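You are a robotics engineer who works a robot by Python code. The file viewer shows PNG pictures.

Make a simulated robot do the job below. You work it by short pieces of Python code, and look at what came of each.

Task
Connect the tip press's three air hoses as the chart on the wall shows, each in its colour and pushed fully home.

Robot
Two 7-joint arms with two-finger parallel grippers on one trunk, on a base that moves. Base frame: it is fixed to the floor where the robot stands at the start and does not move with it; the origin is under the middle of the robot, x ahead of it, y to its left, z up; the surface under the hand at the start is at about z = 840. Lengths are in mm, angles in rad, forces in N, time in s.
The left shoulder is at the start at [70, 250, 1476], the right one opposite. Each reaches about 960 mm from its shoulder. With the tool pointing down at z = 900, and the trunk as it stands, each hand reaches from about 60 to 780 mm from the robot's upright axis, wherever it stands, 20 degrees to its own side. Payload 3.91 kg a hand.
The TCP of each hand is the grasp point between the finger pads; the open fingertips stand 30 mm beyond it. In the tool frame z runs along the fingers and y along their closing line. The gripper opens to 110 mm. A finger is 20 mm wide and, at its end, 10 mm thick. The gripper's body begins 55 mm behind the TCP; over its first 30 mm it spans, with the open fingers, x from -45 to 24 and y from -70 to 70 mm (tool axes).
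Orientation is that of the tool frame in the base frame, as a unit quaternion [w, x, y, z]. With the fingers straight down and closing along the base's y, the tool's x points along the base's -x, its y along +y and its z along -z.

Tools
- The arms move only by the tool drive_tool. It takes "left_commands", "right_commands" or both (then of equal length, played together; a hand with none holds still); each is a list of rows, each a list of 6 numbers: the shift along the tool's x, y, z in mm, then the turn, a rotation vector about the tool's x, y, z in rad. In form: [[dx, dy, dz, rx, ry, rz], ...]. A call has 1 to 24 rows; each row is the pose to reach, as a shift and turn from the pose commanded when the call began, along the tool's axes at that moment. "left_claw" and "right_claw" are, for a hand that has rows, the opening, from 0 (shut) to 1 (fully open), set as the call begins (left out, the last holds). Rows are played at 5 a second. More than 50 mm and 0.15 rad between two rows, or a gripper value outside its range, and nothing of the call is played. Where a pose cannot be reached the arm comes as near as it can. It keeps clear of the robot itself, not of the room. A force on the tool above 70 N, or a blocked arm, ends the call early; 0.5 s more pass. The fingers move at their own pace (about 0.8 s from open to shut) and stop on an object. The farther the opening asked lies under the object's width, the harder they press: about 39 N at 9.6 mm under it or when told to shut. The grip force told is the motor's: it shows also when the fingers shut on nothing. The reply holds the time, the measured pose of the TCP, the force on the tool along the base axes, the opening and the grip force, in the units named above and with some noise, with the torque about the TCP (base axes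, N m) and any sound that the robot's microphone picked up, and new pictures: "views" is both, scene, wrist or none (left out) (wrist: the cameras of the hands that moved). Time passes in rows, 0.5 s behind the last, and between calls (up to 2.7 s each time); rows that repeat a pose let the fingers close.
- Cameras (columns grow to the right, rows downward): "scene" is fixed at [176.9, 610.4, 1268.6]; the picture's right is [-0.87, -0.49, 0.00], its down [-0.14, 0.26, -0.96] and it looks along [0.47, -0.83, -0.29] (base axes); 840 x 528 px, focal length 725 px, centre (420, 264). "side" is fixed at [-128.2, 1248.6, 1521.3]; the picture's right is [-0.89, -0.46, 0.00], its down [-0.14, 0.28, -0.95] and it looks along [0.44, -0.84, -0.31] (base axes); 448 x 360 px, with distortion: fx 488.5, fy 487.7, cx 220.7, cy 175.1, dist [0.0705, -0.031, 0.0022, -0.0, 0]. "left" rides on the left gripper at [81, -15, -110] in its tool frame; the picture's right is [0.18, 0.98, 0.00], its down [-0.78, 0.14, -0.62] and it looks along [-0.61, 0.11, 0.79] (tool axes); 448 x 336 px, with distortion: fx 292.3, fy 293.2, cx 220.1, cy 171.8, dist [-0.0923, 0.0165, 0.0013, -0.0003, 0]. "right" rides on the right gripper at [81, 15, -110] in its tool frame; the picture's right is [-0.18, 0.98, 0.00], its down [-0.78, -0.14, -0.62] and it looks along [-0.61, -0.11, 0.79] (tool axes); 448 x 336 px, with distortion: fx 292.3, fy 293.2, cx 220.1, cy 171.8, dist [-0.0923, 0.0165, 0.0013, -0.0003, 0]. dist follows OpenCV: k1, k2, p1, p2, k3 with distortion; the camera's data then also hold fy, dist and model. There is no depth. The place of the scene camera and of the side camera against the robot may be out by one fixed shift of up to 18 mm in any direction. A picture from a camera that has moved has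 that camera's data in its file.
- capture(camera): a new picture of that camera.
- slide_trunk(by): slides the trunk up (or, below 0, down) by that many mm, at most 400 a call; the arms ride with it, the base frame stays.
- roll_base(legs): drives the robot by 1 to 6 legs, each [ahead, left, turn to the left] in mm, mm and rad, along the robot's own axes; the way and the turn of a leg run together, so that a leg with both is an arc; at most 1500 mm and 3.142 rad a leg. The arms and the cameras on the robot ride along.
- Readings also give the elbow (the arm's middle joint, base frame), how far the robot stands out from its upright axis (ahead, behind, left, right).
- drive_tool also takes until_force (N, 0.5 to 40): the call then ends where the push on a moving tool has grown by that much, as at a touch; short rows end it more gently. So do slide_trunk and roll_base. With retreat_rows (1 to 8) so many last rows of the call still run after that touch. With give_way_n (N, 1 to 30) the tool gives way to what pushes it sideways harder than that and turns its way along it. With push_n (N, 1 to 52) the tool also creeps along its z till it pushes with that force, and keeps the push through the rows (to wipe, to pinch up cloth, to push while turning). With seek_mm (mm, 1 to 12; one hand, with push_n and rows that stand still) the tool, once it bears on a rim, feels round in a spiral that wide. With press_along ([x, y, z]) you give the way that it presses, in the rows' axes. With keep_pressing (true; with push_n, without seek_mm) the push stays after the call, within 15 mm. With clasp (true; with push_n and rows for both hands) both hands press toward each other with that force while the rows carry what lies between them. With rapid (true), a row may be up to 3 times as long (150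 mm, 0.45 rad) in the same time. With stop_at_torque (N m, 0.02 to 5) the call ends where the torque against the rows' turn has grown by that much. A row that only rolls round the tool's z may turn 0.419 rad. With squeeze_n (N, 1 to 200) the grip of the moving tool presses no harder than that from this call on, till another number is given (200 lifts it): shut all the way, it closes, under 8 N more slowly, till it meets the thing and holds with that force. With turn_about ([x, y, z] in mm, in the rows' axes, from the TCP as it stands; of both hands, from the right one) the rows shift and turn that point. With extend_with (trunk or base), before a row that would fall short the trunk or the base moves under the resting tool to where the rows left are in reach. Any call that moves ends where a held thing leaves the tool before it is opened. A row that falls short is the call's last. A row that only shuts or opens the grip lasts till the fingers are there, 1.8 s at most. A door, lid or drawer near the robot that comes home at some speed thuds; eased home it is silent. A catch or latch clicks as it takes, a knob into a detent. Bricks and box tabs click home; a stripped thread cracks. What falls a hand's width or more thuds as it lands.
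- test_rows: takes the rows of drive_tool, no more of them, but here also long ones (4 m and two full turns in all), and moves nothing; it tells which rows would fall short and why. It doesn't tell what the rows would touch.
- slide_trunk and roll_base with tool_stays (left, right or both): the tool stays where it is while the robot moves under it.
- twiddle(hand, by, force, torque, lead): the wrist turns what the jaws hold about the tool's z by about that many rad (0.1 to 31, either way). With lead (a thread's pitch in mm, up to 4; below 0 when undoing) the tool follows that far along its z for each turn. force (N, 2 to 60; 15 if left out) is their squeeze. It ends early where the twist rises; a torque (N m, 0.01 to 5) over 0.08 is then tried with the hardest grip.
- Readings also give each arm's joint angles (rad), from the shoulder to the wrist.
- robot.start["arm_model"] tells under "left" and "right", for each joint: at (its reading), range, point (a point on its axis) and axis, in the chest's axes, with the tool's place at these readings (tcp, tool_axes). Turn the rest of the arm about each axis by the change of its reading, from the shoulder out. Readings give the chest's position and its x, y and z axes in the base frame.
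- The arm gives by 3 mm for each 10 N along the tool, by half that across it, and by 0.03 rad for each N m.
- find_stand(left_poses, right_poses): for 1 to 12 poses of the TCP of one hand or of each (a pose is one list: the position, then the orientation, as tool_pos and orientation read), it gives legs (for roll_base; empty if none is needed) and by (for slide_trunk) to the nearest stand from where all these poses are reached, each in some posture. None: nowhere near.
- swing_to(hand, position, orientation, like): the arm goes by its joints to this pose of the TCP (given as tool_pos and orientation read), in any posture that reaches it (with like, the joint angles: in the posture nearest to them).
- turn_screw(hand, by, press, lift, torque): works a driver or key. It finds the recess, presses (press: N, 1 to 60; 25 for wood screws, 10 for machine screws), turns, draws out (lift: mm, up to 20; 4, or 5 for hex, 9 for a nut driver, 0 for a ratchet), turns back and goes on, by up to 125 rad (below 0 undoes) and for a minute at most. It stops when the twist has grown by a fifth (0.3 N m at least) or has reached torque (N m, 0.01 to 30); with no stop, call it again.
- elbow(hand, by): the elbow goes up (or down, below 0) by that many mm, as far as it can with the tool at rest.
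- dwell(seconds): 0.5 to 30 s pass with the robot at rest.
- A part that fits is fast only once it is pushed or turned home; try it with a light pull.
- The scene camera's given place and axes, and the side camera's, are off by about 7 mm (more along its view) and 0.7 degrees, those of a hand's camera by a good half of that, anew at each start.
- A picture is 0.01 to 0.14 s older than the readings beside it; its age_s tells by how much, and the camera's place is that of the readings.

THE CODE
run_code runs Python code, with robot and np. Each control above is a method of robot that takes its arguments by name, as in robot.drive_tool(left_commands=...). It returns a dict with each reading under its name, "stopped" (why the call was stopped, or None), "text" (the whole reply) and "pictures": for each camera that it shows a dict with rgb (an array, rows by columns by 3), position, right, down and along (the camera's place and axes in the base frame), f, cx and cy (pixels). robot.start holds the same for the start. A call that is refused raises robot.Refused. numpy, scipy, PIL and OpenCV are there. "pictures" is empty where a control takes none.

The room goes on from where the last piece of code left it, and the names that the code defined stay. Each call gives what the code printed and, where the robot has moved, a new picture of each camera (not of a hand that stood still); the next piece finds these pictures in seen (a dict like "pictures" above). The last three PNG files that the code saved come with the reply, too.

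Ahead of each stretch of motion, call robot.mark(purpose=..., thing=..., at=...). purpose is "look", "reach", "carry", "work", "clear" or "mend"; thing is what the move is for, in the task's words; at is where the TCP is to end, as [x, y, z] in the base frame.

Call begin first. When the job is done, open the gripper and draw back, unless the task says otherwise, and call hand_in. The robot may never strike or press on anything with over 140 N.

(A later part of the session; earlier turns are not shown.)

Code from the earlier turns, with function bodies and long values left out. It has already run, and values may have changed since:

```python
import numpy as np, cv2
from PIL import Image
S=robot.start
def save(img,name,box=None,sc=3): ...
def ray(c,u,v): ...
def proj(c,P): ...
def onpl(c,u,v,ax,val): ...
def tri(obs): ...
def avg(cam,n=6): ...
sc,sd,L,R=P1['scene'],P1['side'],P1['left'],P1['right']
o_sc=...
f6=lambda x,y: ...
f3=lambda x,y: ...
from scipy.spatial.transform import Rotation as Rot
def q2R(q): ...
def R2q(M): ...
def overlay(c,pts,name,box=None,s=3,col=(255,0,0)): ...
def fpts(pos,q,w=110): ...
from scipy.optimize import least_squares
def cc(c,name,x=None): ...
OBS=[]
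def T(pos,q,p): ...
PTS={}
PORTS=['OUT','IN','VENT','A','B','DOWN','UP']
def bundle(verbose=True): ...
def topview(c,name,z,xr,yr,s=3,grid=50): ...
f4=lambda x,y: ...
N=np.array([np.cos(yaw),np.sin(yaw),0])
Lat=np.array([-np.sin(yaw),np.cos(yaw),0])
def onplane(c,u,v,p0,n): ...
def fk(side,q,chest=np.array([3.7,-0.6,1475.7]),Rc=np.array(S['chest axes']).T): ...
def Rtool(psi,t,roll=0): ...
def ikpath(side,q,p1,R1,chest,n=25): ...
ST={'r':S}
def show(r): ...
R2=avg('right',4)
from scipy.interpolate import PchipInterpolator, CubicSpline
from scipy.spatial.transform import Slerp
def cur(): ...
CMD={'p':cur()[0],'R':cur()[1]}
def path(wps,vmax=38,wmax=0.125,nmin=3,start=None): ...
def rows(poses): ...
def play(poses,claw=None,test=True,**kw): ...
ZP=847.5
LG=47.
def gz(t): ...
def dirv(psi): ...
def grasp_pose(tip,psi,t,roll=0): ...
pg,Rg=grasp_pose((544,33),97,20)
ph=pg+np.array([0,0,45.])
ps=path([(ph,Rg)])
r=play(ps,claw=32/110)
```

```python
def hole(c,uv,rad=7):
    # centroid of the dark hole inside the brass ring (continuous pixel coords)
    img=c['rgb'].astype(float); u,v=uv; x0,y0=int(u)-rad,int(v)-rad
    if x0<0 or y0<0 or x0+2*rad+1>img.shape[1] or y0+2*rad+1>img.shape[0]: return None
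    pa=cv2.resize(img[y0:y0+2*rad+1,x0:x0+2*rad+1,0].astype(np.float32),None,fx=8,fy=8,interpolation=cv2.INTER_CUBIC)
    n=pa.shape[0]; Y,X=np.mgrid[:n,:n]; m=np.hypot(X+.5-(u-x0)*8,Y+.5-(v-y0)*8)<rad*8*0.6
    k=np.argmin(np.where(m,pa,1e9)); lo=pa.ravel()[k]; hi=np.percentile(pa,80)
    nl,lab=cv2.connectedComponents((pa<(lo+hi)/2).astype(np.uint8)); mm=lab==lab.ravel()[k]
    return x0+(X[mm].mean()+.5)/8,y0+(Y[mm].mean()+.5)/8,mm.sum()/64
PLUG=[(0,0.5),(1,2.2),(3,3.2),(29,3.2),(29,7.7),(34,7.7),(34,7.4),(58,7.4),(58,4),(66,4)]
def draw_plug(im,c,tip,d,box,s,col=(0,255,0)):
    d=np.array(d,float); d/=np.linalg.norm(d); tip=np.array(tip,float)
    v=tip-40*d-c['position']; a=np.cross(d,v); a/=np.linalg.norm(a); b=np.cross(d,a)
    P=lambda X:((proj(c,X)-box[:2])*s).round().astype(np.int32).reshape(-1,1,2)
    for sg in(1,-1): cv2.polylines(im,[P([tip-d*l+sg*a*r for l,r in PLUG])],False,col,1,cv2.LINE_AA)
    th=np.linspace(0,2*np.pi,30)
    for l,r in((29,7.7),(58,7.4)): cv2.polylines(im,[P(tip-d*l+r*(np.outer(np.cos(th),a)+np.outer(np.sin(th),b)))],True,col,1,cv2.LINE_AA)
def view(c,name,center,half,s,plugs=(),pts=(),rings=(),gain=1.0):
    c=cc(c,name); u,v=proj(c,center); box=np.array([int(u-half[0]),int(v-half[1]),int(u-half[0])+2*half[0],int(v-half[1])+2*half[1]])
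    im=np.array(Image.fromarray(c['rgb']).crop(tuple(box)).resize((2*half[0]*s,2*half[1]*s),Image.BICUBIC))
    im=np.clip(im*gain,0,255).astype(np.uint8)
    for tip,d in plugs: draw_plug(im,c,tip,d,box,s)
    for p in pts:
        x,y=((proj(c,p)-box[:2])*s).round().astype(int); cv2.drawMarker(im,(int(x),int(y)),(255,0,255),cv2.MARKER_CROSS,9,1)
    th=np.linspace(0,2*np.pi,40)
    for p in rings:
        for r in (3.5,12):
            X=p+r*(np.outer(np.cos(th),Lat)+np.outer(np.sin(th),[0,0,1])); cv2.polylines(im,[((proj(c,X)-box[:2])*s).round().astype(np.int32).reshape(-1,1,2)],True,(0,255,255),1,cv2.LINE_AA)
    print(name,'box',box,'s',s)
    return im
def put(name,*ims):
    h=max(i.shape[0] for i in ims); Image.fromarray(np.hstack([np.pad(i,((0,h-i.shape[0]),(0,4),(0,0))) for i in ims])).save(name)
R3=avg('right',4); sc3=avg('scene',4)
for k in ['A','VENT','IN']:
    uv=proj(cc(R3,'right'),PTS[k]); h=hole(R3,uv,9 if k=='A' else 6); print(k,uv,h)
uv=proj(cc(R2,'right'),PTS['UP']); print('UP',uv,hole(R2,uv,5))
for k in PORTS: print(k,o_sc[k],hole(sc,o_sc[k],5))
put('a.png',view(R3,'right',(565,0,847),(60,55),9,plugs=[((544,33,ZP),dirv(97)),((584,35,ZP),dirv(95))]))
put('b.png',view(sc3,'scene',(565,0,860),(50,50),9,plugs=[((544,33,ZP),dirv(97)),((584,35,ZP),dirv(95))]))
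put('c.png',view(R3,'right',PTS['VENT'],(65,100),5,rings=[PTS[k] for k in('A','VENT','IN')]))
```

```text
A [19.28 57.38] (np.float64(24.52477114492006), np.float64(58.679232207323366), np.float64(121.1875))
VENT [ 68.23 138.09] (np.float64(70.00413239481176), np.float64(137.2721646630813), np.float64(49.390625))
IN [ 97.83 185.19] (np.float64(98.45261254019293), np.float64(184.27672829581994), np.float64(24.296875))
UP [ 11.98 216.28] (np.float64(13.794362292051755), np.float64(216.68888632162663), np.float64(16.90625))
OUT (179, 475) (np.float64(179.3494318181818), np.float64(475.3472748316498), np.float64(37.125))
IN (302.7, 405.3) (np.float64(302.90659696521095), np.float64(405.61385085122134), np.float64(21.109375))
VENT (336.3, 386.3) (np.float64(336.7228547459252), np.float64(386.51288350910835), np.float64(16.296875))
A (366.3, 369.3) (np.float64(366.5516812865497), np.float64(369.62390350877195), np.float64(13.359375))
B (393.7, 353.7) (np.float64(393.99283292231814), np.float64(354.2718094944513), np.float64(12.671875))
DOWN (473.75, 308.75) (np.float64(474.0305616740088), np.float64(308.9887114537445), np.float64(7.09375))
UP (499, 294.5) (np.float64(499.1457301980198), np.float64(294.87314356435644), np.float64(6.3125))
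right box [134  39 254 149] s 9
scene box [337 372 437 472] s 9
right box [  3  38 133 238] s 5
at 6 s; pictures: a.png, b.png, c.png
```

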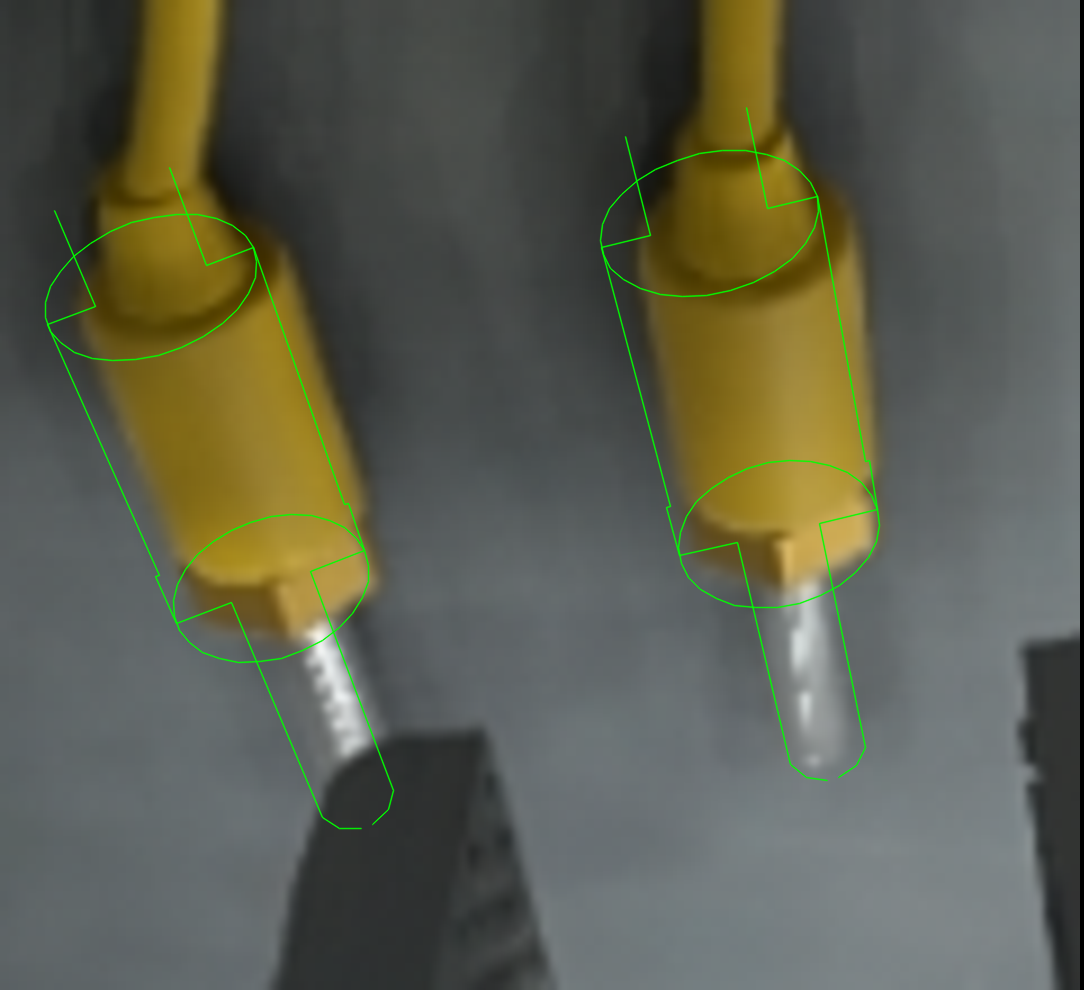

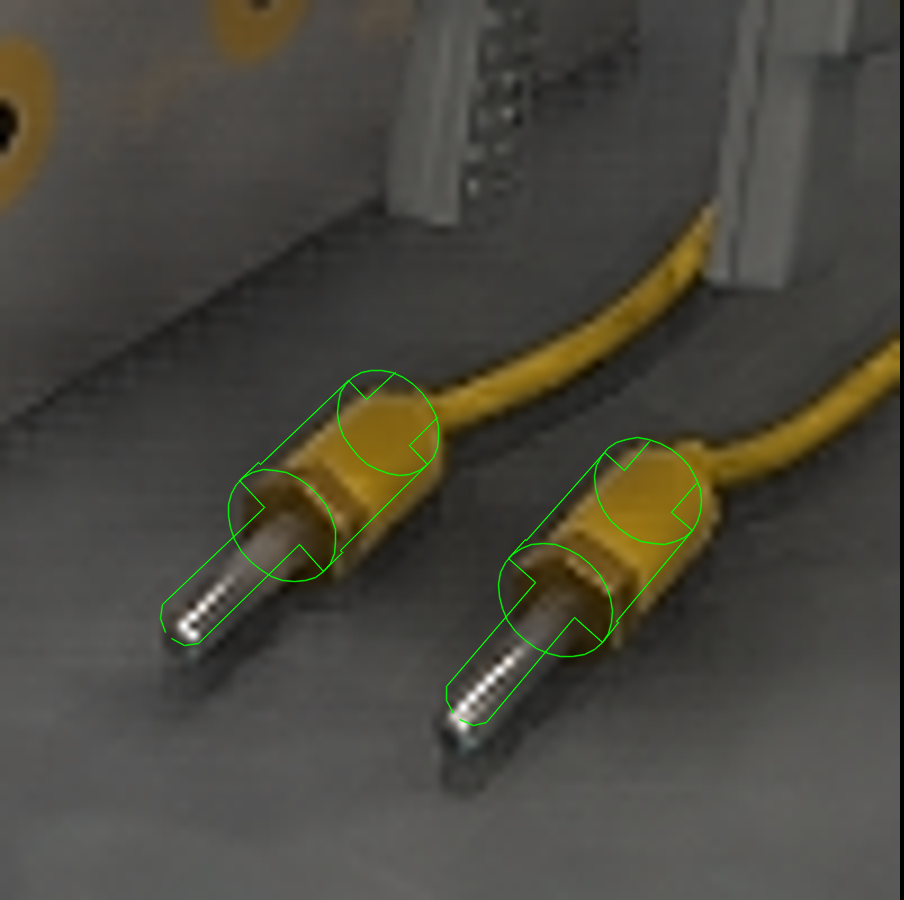

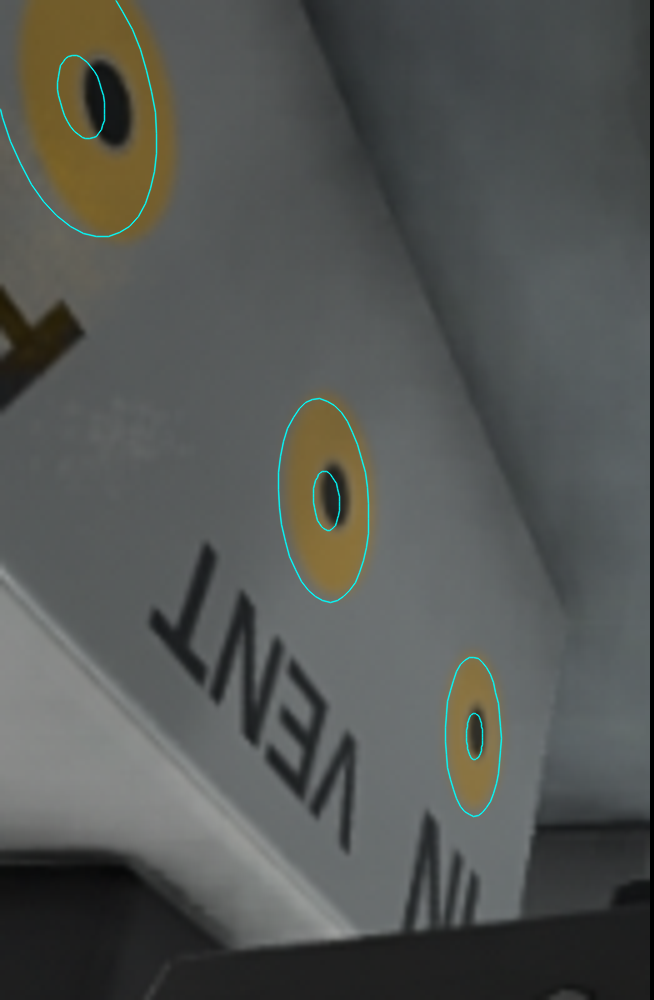

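```python
for i,o in enumerate(OBS):
    if o[0]=='scene' and isinstance(o[2],str) and o[2] in PORTS:
        h=hole(sc,o[3:5],5); OBS[i]=(o[0],o[1],o[2],h[0],h[1],0.3)
def addports(c,name,keys,sig=0.7):
    for k in keys:
        cq=cc(c,name); uv=proj(cq,PTS[k]); rad=int(max(5,9*cq['f']/np.linalg.norm(PTS[k]-cq['position'])*0.6)); h=hole(c,uv,rad)
        if h is None: continue
        print(k,uv,np.array(h)); OBS.append((name,c,k,h[0],h[1],sig))
OBS+= [('right',R3,'A',24.52,58.68,1.0),('right',R3,'VENT',70.0,137.27,.8),('right',R3,'IN',98.45,184.28,.7),('right',R2,'UP',13.79,216.69,1.0)]
p,Rm=cur()
for q,(x,y) in (((-10,-15.8,30),(458,224)),((-10,15.8,30),(706,280))): OBS.append(('scene',sc3,p+Rm@q,337+x/9,372+y/9,0.8))
for q,(x,y) in (((10,-15.8,30),(484,730)),((10,15.8,30),(1022,645))): OBS.append(('right',R3,p+Rm@q,134+x/9,39+y/9,1.5))
bundle()
def fitplug(obs,x0,fixz=None):
    # obs: (camname, cam, length from tip, u, v)
    def f(x):
        d=dirv(x[2])*np.cos(np.radians(x[4]))+np.array([0,0,np.sin(np.radians(x[4]))]); G=np.array([x[0],x[1],x[3]])
        r=[proj(cc(c,nm),G+d*(LG-l))-(u,v) for nm,c,l,u,v in obs]
        return np.r_[np.concatenate(r),(x[3]-ZP)/(fixz or 2),x[4]/2]
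    s=least_squares(f,x0); print('G',s.x[[0,1,3]],'yaw %.1f pitch %.1f'%(s.x[2],s.x[4]),'res',s.fun); return s.x
a=lambda x,y:(134+x/9,39+y/9); b=lambda x,y:(337+x/9,372+y/9)
yR=fitplug([('right',R3,2,*a(822,752)),('right',R3,58,*a(748,232)),('right',R3,31,*a(783,518)),('scene',sc3,1,*b(460,728)),('scene',sc3,29,*b(560,612)),('right',R2,0,1184/3,297/3)],[550,-14,97,847.5,0])
yW=fitplug([('right',R3,58,*a(187,290)),('right',R3,31,*a(282,572)),('scene',sc3,1,*b(184,640)),('scene',sc3,29,*b(290,532)),('right',R2,0,1175/3,400/3)],[586,-12,92,847.5,0])
def pl(x): 
    d=dirv(x[2])*np.cos(np.radians(x[4]))+np.array([0,0,np.sin(np.radians(x[4]))]); return np.array([x[0],x[1],x[3]])+LG*d,d
put('a.png',view(R3,'right',(565,0,847),(60,55),7,plugs=[pl(yR),pl(yW)]),view(sc3,'scene',(565,0,860),(45,45),8,plugs=[pl(yR),pl(yW)]))
```

```text
{'scene': [-6.4, 1.9, -0.9, 2.0, 1.1, -9.8], 'side': [-2.2, 3.3, -2.9, -4.8, -0.0, -0.0], 'left': [1.7, -4.2, -0.7, 7.4, -6.7, -7.3], 'right': [-0.4, 0.7, -3.7, -0.5, 1.5, -9.7]}
rms 0.43485335588918345
OUT [658.67 212.68 883.06]
IN [644.24  48.19 883.14]
VENT [639.38  -8.23 883.16]
A [634.54 -64.62 883.16]
B [ 629.71 -121.03  883.15]
DOWN [ 612.35 -325.62  883.02]
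UP [ 605.62 -405.44  882.87]
b1tip [ 485.09 -453.69  849.28]
b2tip [ 526.39 -452.73  848.55]
pressBL [ 616.25 -282.04  840.57]
pressBR [ 602.48 -448.29  840.3 ]
valveTL [648.68  80.99 926.22]
valveTLb [725.28  76.22 926.62]
valveTRb [ 704.61 -161.25  926.27]
regTL [663.29 255.79 926.98]
regTR [657.06 168.06 926.06]
valveBL [648.26  82.44 840.62]
G [548.11 -13.6  847.5 ] yaw 94.1 pitch -1.5 res [ 0.18  0.74 -0.26 -0.21  0.54 -0.33 -0.79 -0.09 -0.13 -0.05 -0.45 -0.27 -0.   -0.74]
G [586.59 -11.62 847.5 ] yaw 94.2 pitch 1.0 res [-0.21  0.05  0.66  0.36 -0.92 -0.59 -0.28  0.04 -1.1  -0.81  0.    0.48]
right box [134  40 254 150] s 7
scene box [342 378 432 468] s 8
at 6 s; pictures: a.png
```

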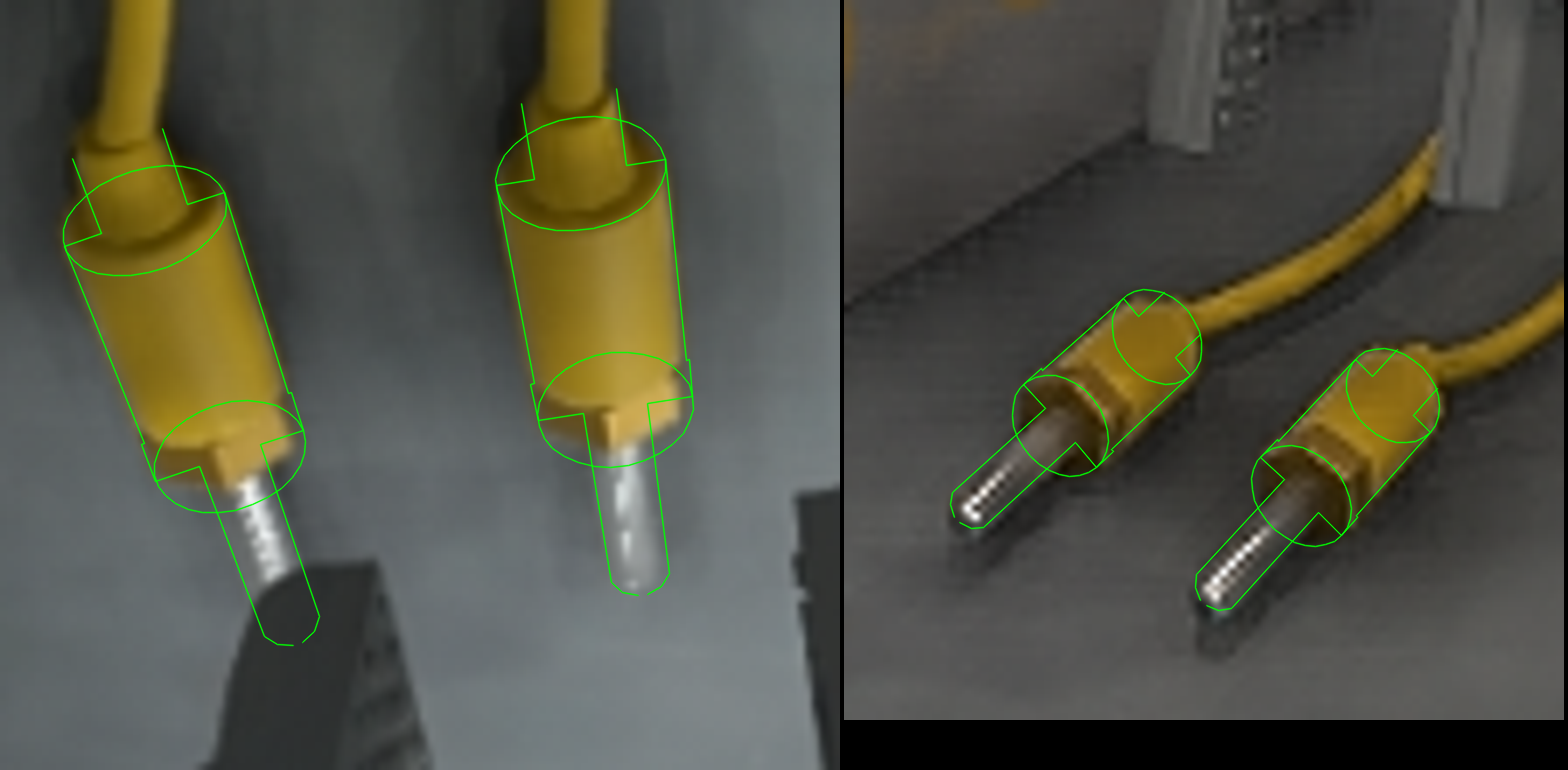

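```python
def gp(x,t,roll=0):
    Rm=Rtool(x[2],t,roll); return np.array([x[0],x[1],ZP])-Rm[:,2]*gz(t),Rm
pg,Rg=gp(yR,20); print(pg)
robot.mark(purpose='reach',thing='yellow hose plug',at=pg.round().tolist())
r=play(path([(pg+[0,0,12],Rg),(pg,Rg)],vmax=14),until_force=5)
if not r['stopped']:
    r=play([(pg,Rg)],claw=0,test=False)
```

```text
[548.77 -22.79 872.81]
t 8.6 stopped None | pos [547.4 -22.9 872.4] yaw 94.0 lean 20.3 roll 0.0 | F [0.1, 0.1, -0.1] M [-0.03, 0.01, 0.02] w 31.6 g 0.0 | elbow [210.8, -220.4, 1133.4] q [0.347, 0.421, -0.597, 1.297, 0.888, -1.295, -1.314]
   > right joints allow a turn about the tool's z of: [4.014, -1.745]
   err [-1.37 -0.11 -0.41] [ 0.3   0.04 -0.09]
t 9.2 stopped None | pos [548.2 -22.8 873.4] yaw 94.1 lean 20.3 roll 0.2 | F [0.6, -0.5, 0.1] M [0.06, 0.0, -0.01] w 14.4 g 39.5 | elbow [210.8, -220.4, 1133.4] q [0.347, 0.421, -0.597, 1.295, 0.89, -1.295, -1.316]
   > right joints allow a turn about the tool's z of: [4.014, -1.745]
   err [-0.57 -0.01  0.59] [ 0.29  0.2  -0.06]
at 9 s; pictures: scene, right, side
```

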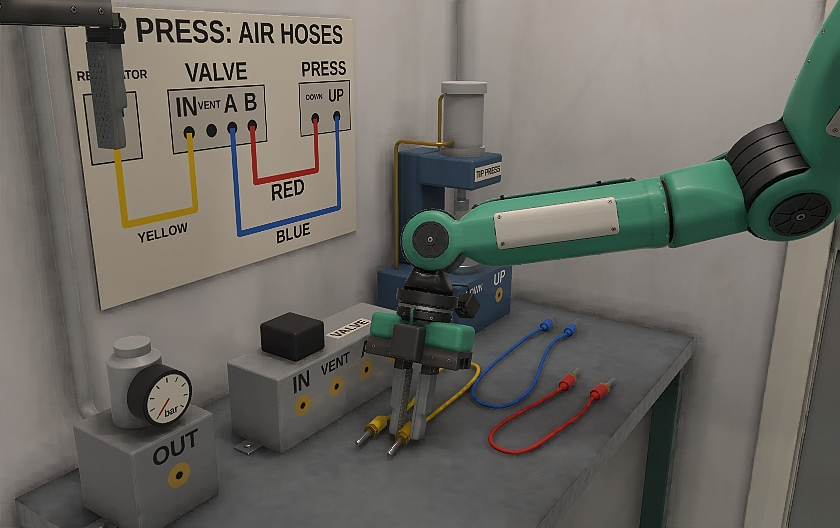

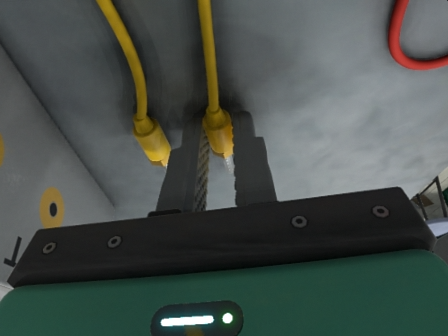

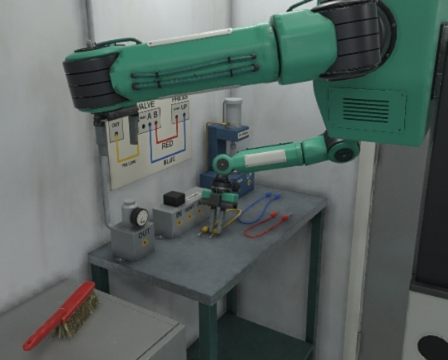

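```python
R4=seen['right']; sc4=seen['scene']
def tipT(t,lg=None): 
    tt=np.radians(t); d=np.array([-np.cos(tt),0,np.sin(tt)]); return np.array([0,0,gz(t)])+(lg or LG)*d,d
H={'tip':tipT(20)[0],'d':tipT(20)[1]}
def held():
    p,Rm=cur(); return p+Rm@H['tip'],Rm@H['d']
put('a.png',view(R4,'right',held()[0]-30*held()[1],(45,45),9,plugs=[held()]),view(sc4,'scene',held()[0]-30*held()[1],(45,45),9,plugs=[held()]))
PSI=-4.6
def Gpose(G,psi,t,roll=0):
    Rm=Rtool(psi,t,roll); return np.array(G,float)-Rm[:,2]*gz(t),Rm
def tip_pose(tip,Rm): return np.array(tip)-Rm@H['tip'],Rm
Ri=Rtool(PSI,20)
pre=tip_pose(PTS['OUT']-20*N,Ri)
robot.mark(purpose='carry',thing='yellow hose plug to regulator OUT',at=pre[0].round().tolist())
ps=path([Gpose((546,-6,875),90,20),Gpose((538,110,892),50,20),Gpose((560,205,888),8,20),pre],vmax=30,wmax=0.11); print(len(ps))
r=play(ps)
```

```text
right box [179 106 269 196] s 9
scene box [354 393 444 483] s 9
18
t 14.8 stopped None | pos [584.1 219.5 909.1] yaw -4.7 lean 20.2 roll 0.0 | F [-0.4, -0.6, 0.1] M [0.01, 0.01, 0.05] w 14.4 g 38.6 | elbow [226.7, -4.2, 1108.9] q [0.356, -0.126, -0.667, 1.211, -0.124, -1.309, 0.785]
   > right joints allow a turn about the tool's z of: [0.175, -4.887]
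   err [1.4  0.71 0.73] [-0.   -0.17 -0.05]
at 15 s; pictures: scene, right, side, a.png
```

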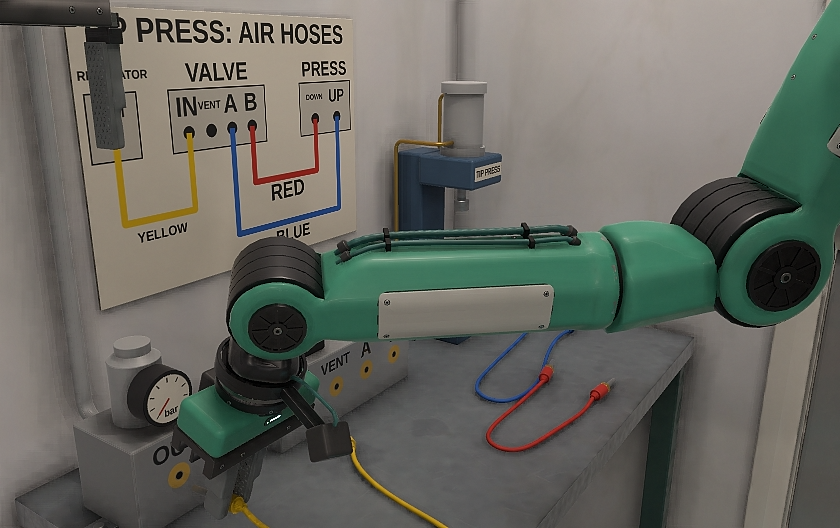

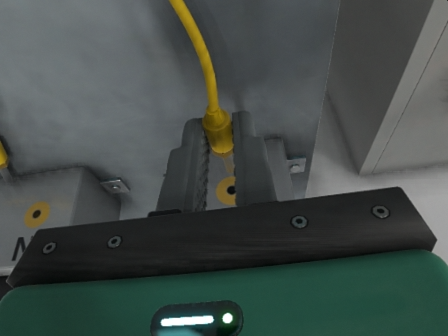

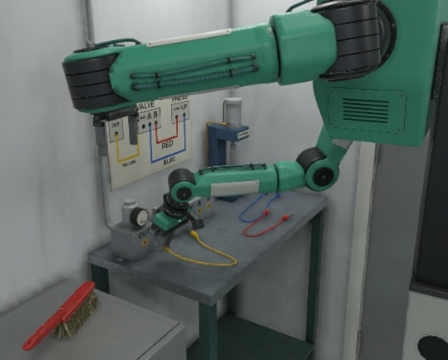

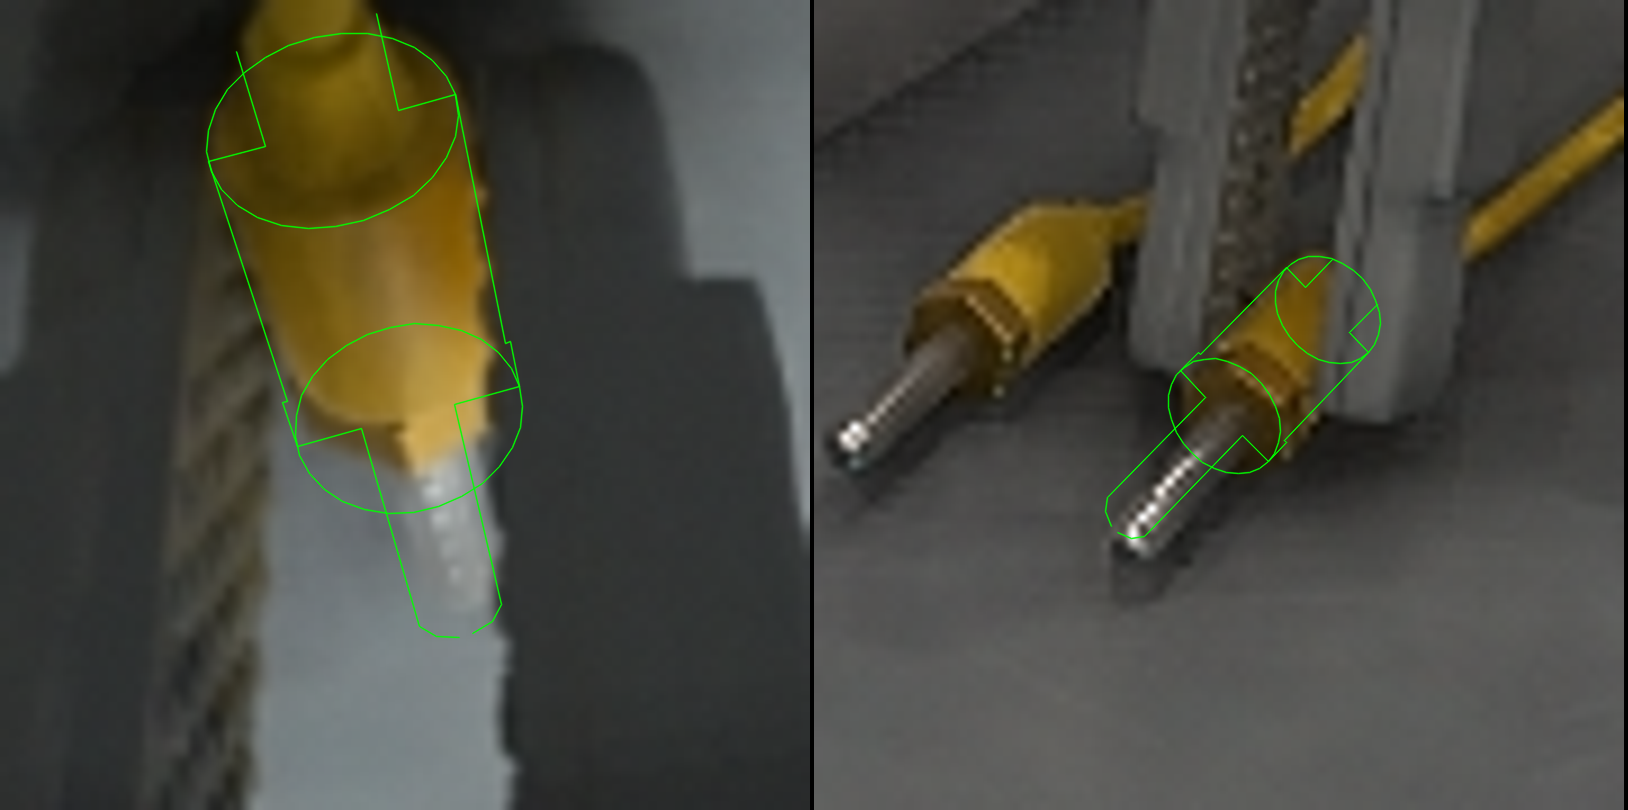

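```python
R5=avg('right',6); sc5=avg('scene',6); sd5=avg('side',8)
tp,d=held(); print(tp,d,PTS['OUT'])
put('a.png',view(R5,'right',tp-10*d,(40,45),11,plugs=[held()],rings=[PTS['OUT']],gain=1.4),view(R5,'right',tp-10*d,(30,45),11,gain=1.4))
put('b.png',view(sc5,'scene',tp-10*d,(45,35),9,plugs=[held()],rings=[PTS['OUT']],gain=1.4),view(sc5,'scene',tp-10*d,(45,35),9,gain=1.4))
put('c.png',topview(sd5,'side',845,(300,700),(-500,280),1.8))
```

```text
[640.2  214.94 883.95] [ 1.   -0.08  0.  ] [658.67 212.68 883.06]
right box [187 123 267 213] s 11
right box [197 123 257 213] s 11
scene box [154 450 244 520] s 9
scene box [154 450 244 520] s 9
at 20 s; pictures: a.png, b.png, c.png
```

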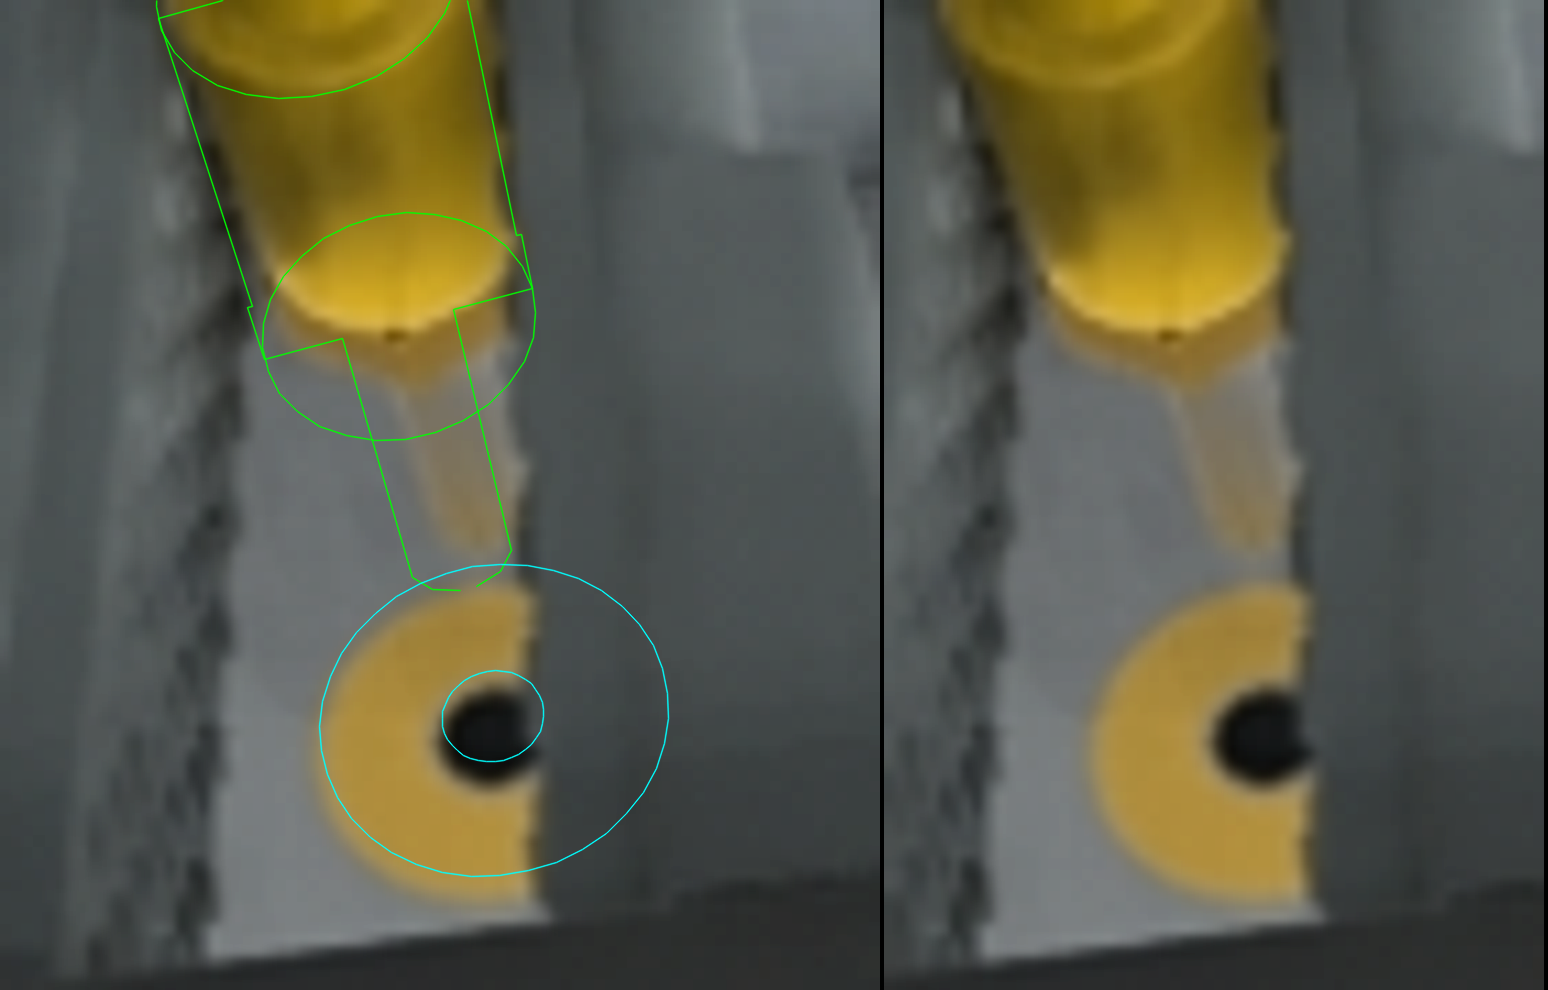

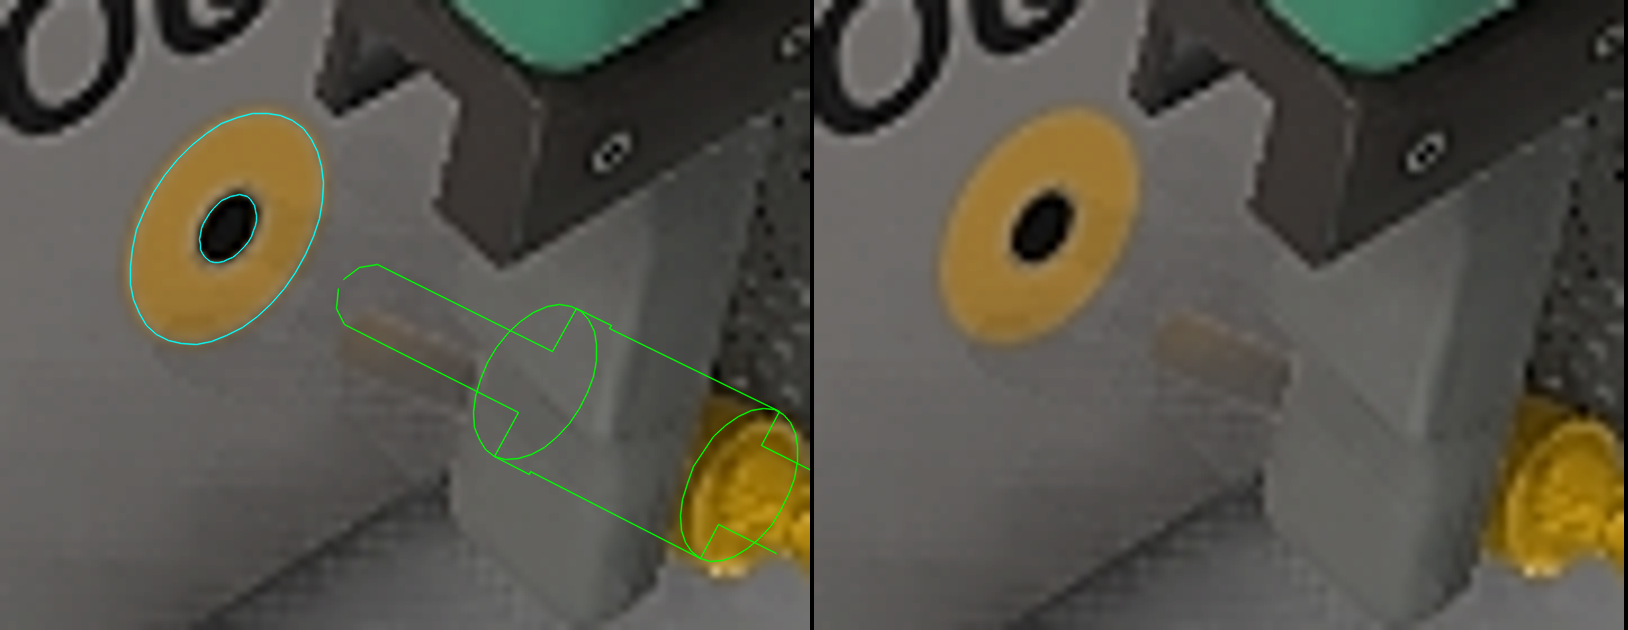

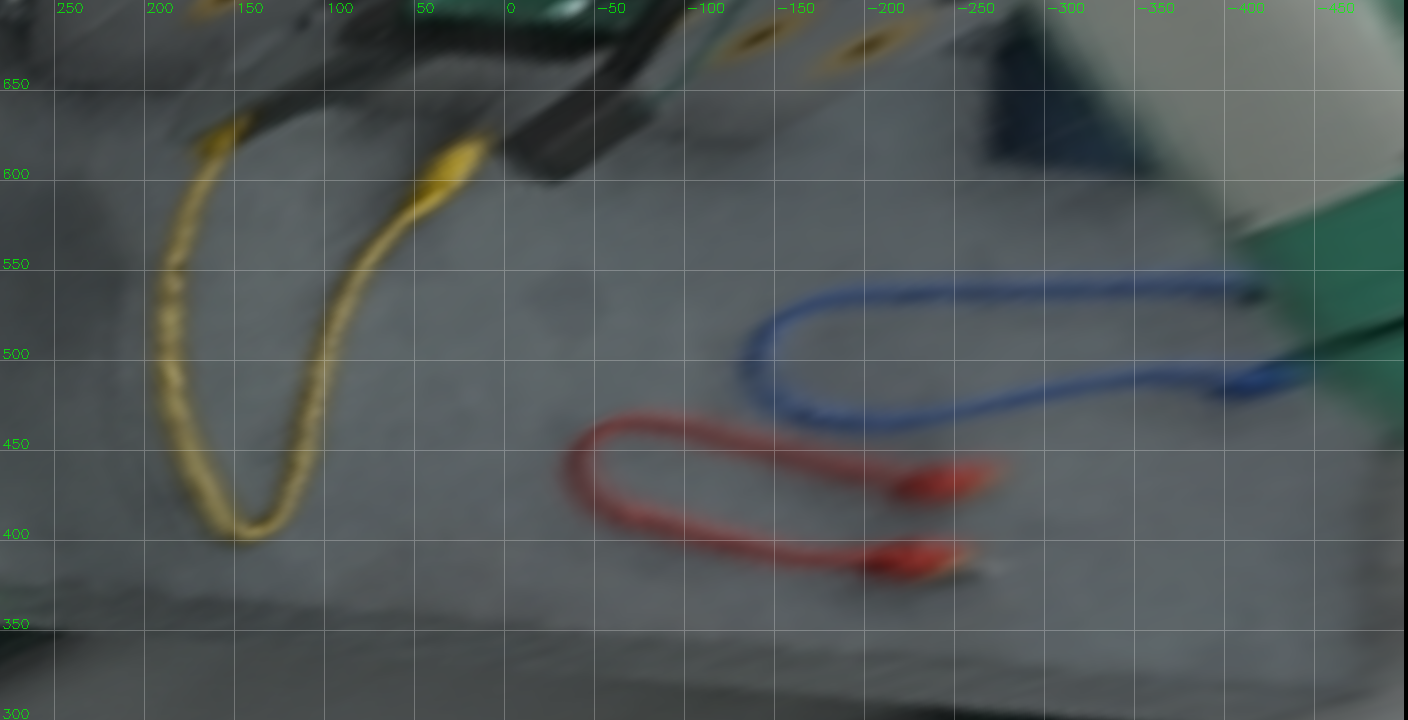

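```python
put('a.png',view(R5,'right',tp-45*d,(30,50),10,gain=1.4),view(sc5,'scene',tp-35*d,(45,35),11,gain=1.6))
save(sc5['rgb'],'b.png',(420,300,700,528),4)
addports(R5,'right',['IN'],0.8)
OBS.append(('right',R5,'OUT',187+490/11,123+738/11,0.8))
bundle()
```

```text
right box [188  86 248 186] s 10
scene box [173 459 263 529] s 11
IN [ 36.31 212.35] [ 36.64 214.01  45.7 ]
{'scene': [-8.5, 1.6, 0.3, 1.8, 3.8, -9.1], 'side': [-3.2, 2.5, -3.4, -5.0, 0.8, 1.6], 'left': [2.2, -4.3, -0.8, 6.3, -9.3, -7.3], 'right': [-0.5, 0.9, -3.9, 1.6, 0.5, -8.0]}
rms 0.4564508727682806
  res right [ 494.55 -372.88  968.28] [2.23 2.21]
OUT [659.29 212.   883.51]
IN [644.55  47.56 883.35]
VENT [639.55  -8.79 883.34]
A [634.57 -65.11 883.33]
B [ 629.6  -121.46  883.31]
DOWN [ 611.75 -325.9   883.14]
UP [ 604.78 -405.61  882.98]
b1tip [ 484.34 -453.81  849.27]
b2tip [ 525.6  -452.86  848.58]
pressBL [ 615.71 -282.34  840.72]
pressBR [ 601.53 -448.43  840.43]
valveTL [648.92  80.52 926.53]
valveTLb [725.45  75.55 926.9 ]
valveTRb [ 704.76 -162.42  926.11]
regTL [663.8  255.15 927.44]
regTR [657.42 167.54 926.45]
valveBL [648.72  81.74 840.8 ]
at 20 s; pictures: a.png, b.png
```

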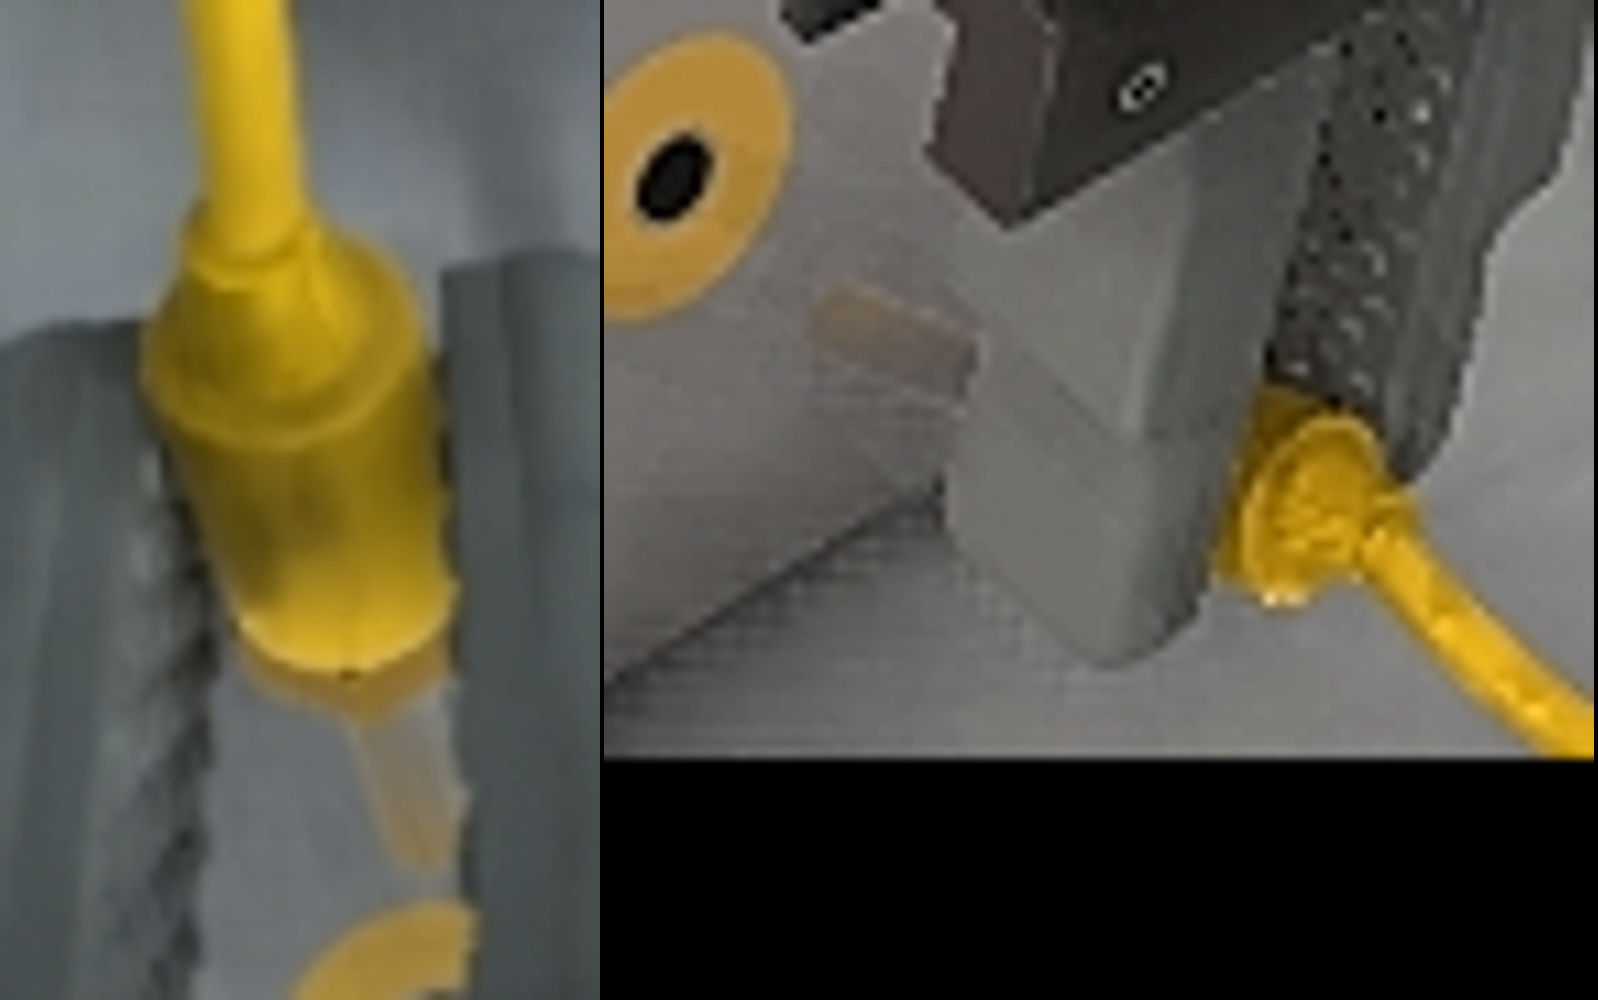

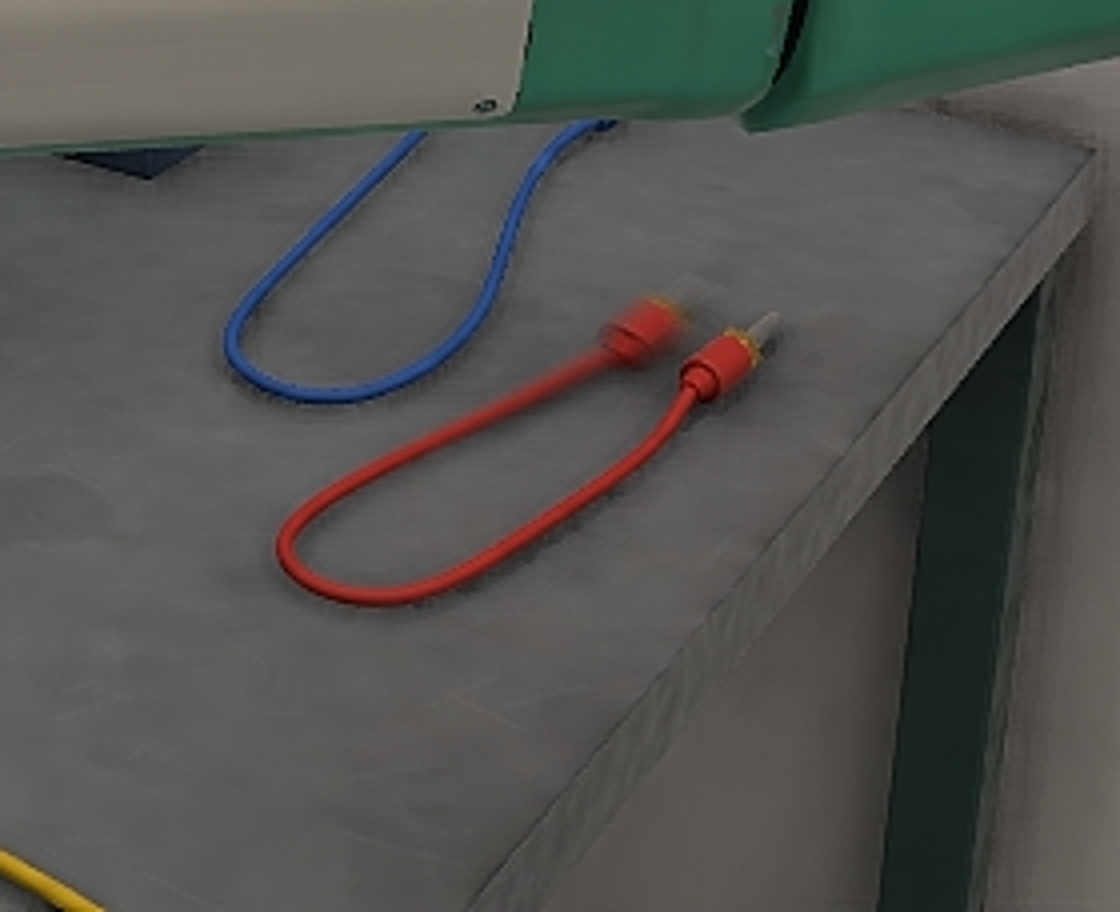

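```python
def fitheld(obs,pose=None):
    p,Rm=pose or cur()
    def mk(x):
        d=np.array([-np.cos(x[3]),0,np.sin(x[3])]); return np.array(x[:3]),d
    def f(x):
        tip,d=mk(x); r=[proj(cc(c,nm),p+Rm@(tip-d*l))-(u,v) for nm,c,l,u,v in obs]
        return np.r_[np.concatenate(r),x[1]/1.0]
    s=least_squares(f,np.r_[H['tip'],np.arcsin(H['d'][2])]); tip,d=mk(s.x)
    print('tip',tip,'lean in hand %.1f'%np.degrees(s.x[3]),'z at x=0: %.1f'%(tip[2]-tip[0]*d[2]/d[0]),'res',s.fun); return tip,d
tp_,d_=fitheld([('right',R5,3,188+42.0,86+84.0),('right',R5,58,188+28.3,86+33.5),('scene',sc5,3,173+234/11,459+318/11),('scene',sc5,58,173+714/11,459+510/11)])
print('old',H)
H['tip'],H['d']=tp_,d_
print(held())
c1,c2=cc(R5,'right'),cc(sc5,'scene')
ho=tri([(c1,187+490/11,123+738/11),(c2,*hole(sc5,o_sc['OUT'],5)[:2])]); tq=tri([(c1,230,170),(c2,173+234/11,459+318/11)]); tb=tri([(c1,216.3,119.5),(c2,173+714/11,459+510/11)])
print(ho,tq,tb); e=ho[0]-tq[0]; print('hole - tip(3)',e@N,e@Lat,e[2]); e=tq[0]-tb[0]; print(np.linalg.norm(e),np.degrees(np.arcsin(e[2]/np.linalg.norm(e))),np.degrees(np.arctan2(e[1],e[0])))
tp,d=held()
put('a.png',view(R5,'right',tp-30*d,(30,55),8,plugs=[held()],rings=[PTS['OUT']],gain=1.4),view(sc5,'scene',tp-25*d,(50,35),10,plugs=[held()],rings=[PTS['OUT']],gain=1.4))
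```

```text
tip [-41.52   0.79  45.15] lean in hand 23.3 z at x=0: 27.3 res [-0.21 -0.43 -0.24  0.    0.63 -0.66 -0.86  0.08  0.79]
old {'tip': array([-44.17,   0.  ,  43.01]), 'd': array([-0.94,  0.  ,  0.34])}
(array([638.53, 215.87, 881.03]), array([ 1.  , -0.08, -0.05]))
(array([659.01, 212.12, 883.99]), [0.3, 0.3]) (array([636.48, 216.12, 880.58]), [0.3, 0.3]) (array([579.53, 220.94, 885.17]), [0.2, 0.2])
hole - tip(3) 22.776107690070255 -2.1817628637804902 3.4059901837032385
57.3415801118034 -4.5898240000903945 -4.83490767768998
right box [193  93 253 203] s 8
scene box [161 459 261 529] s 10
at 20 s; pictures: a.png
```

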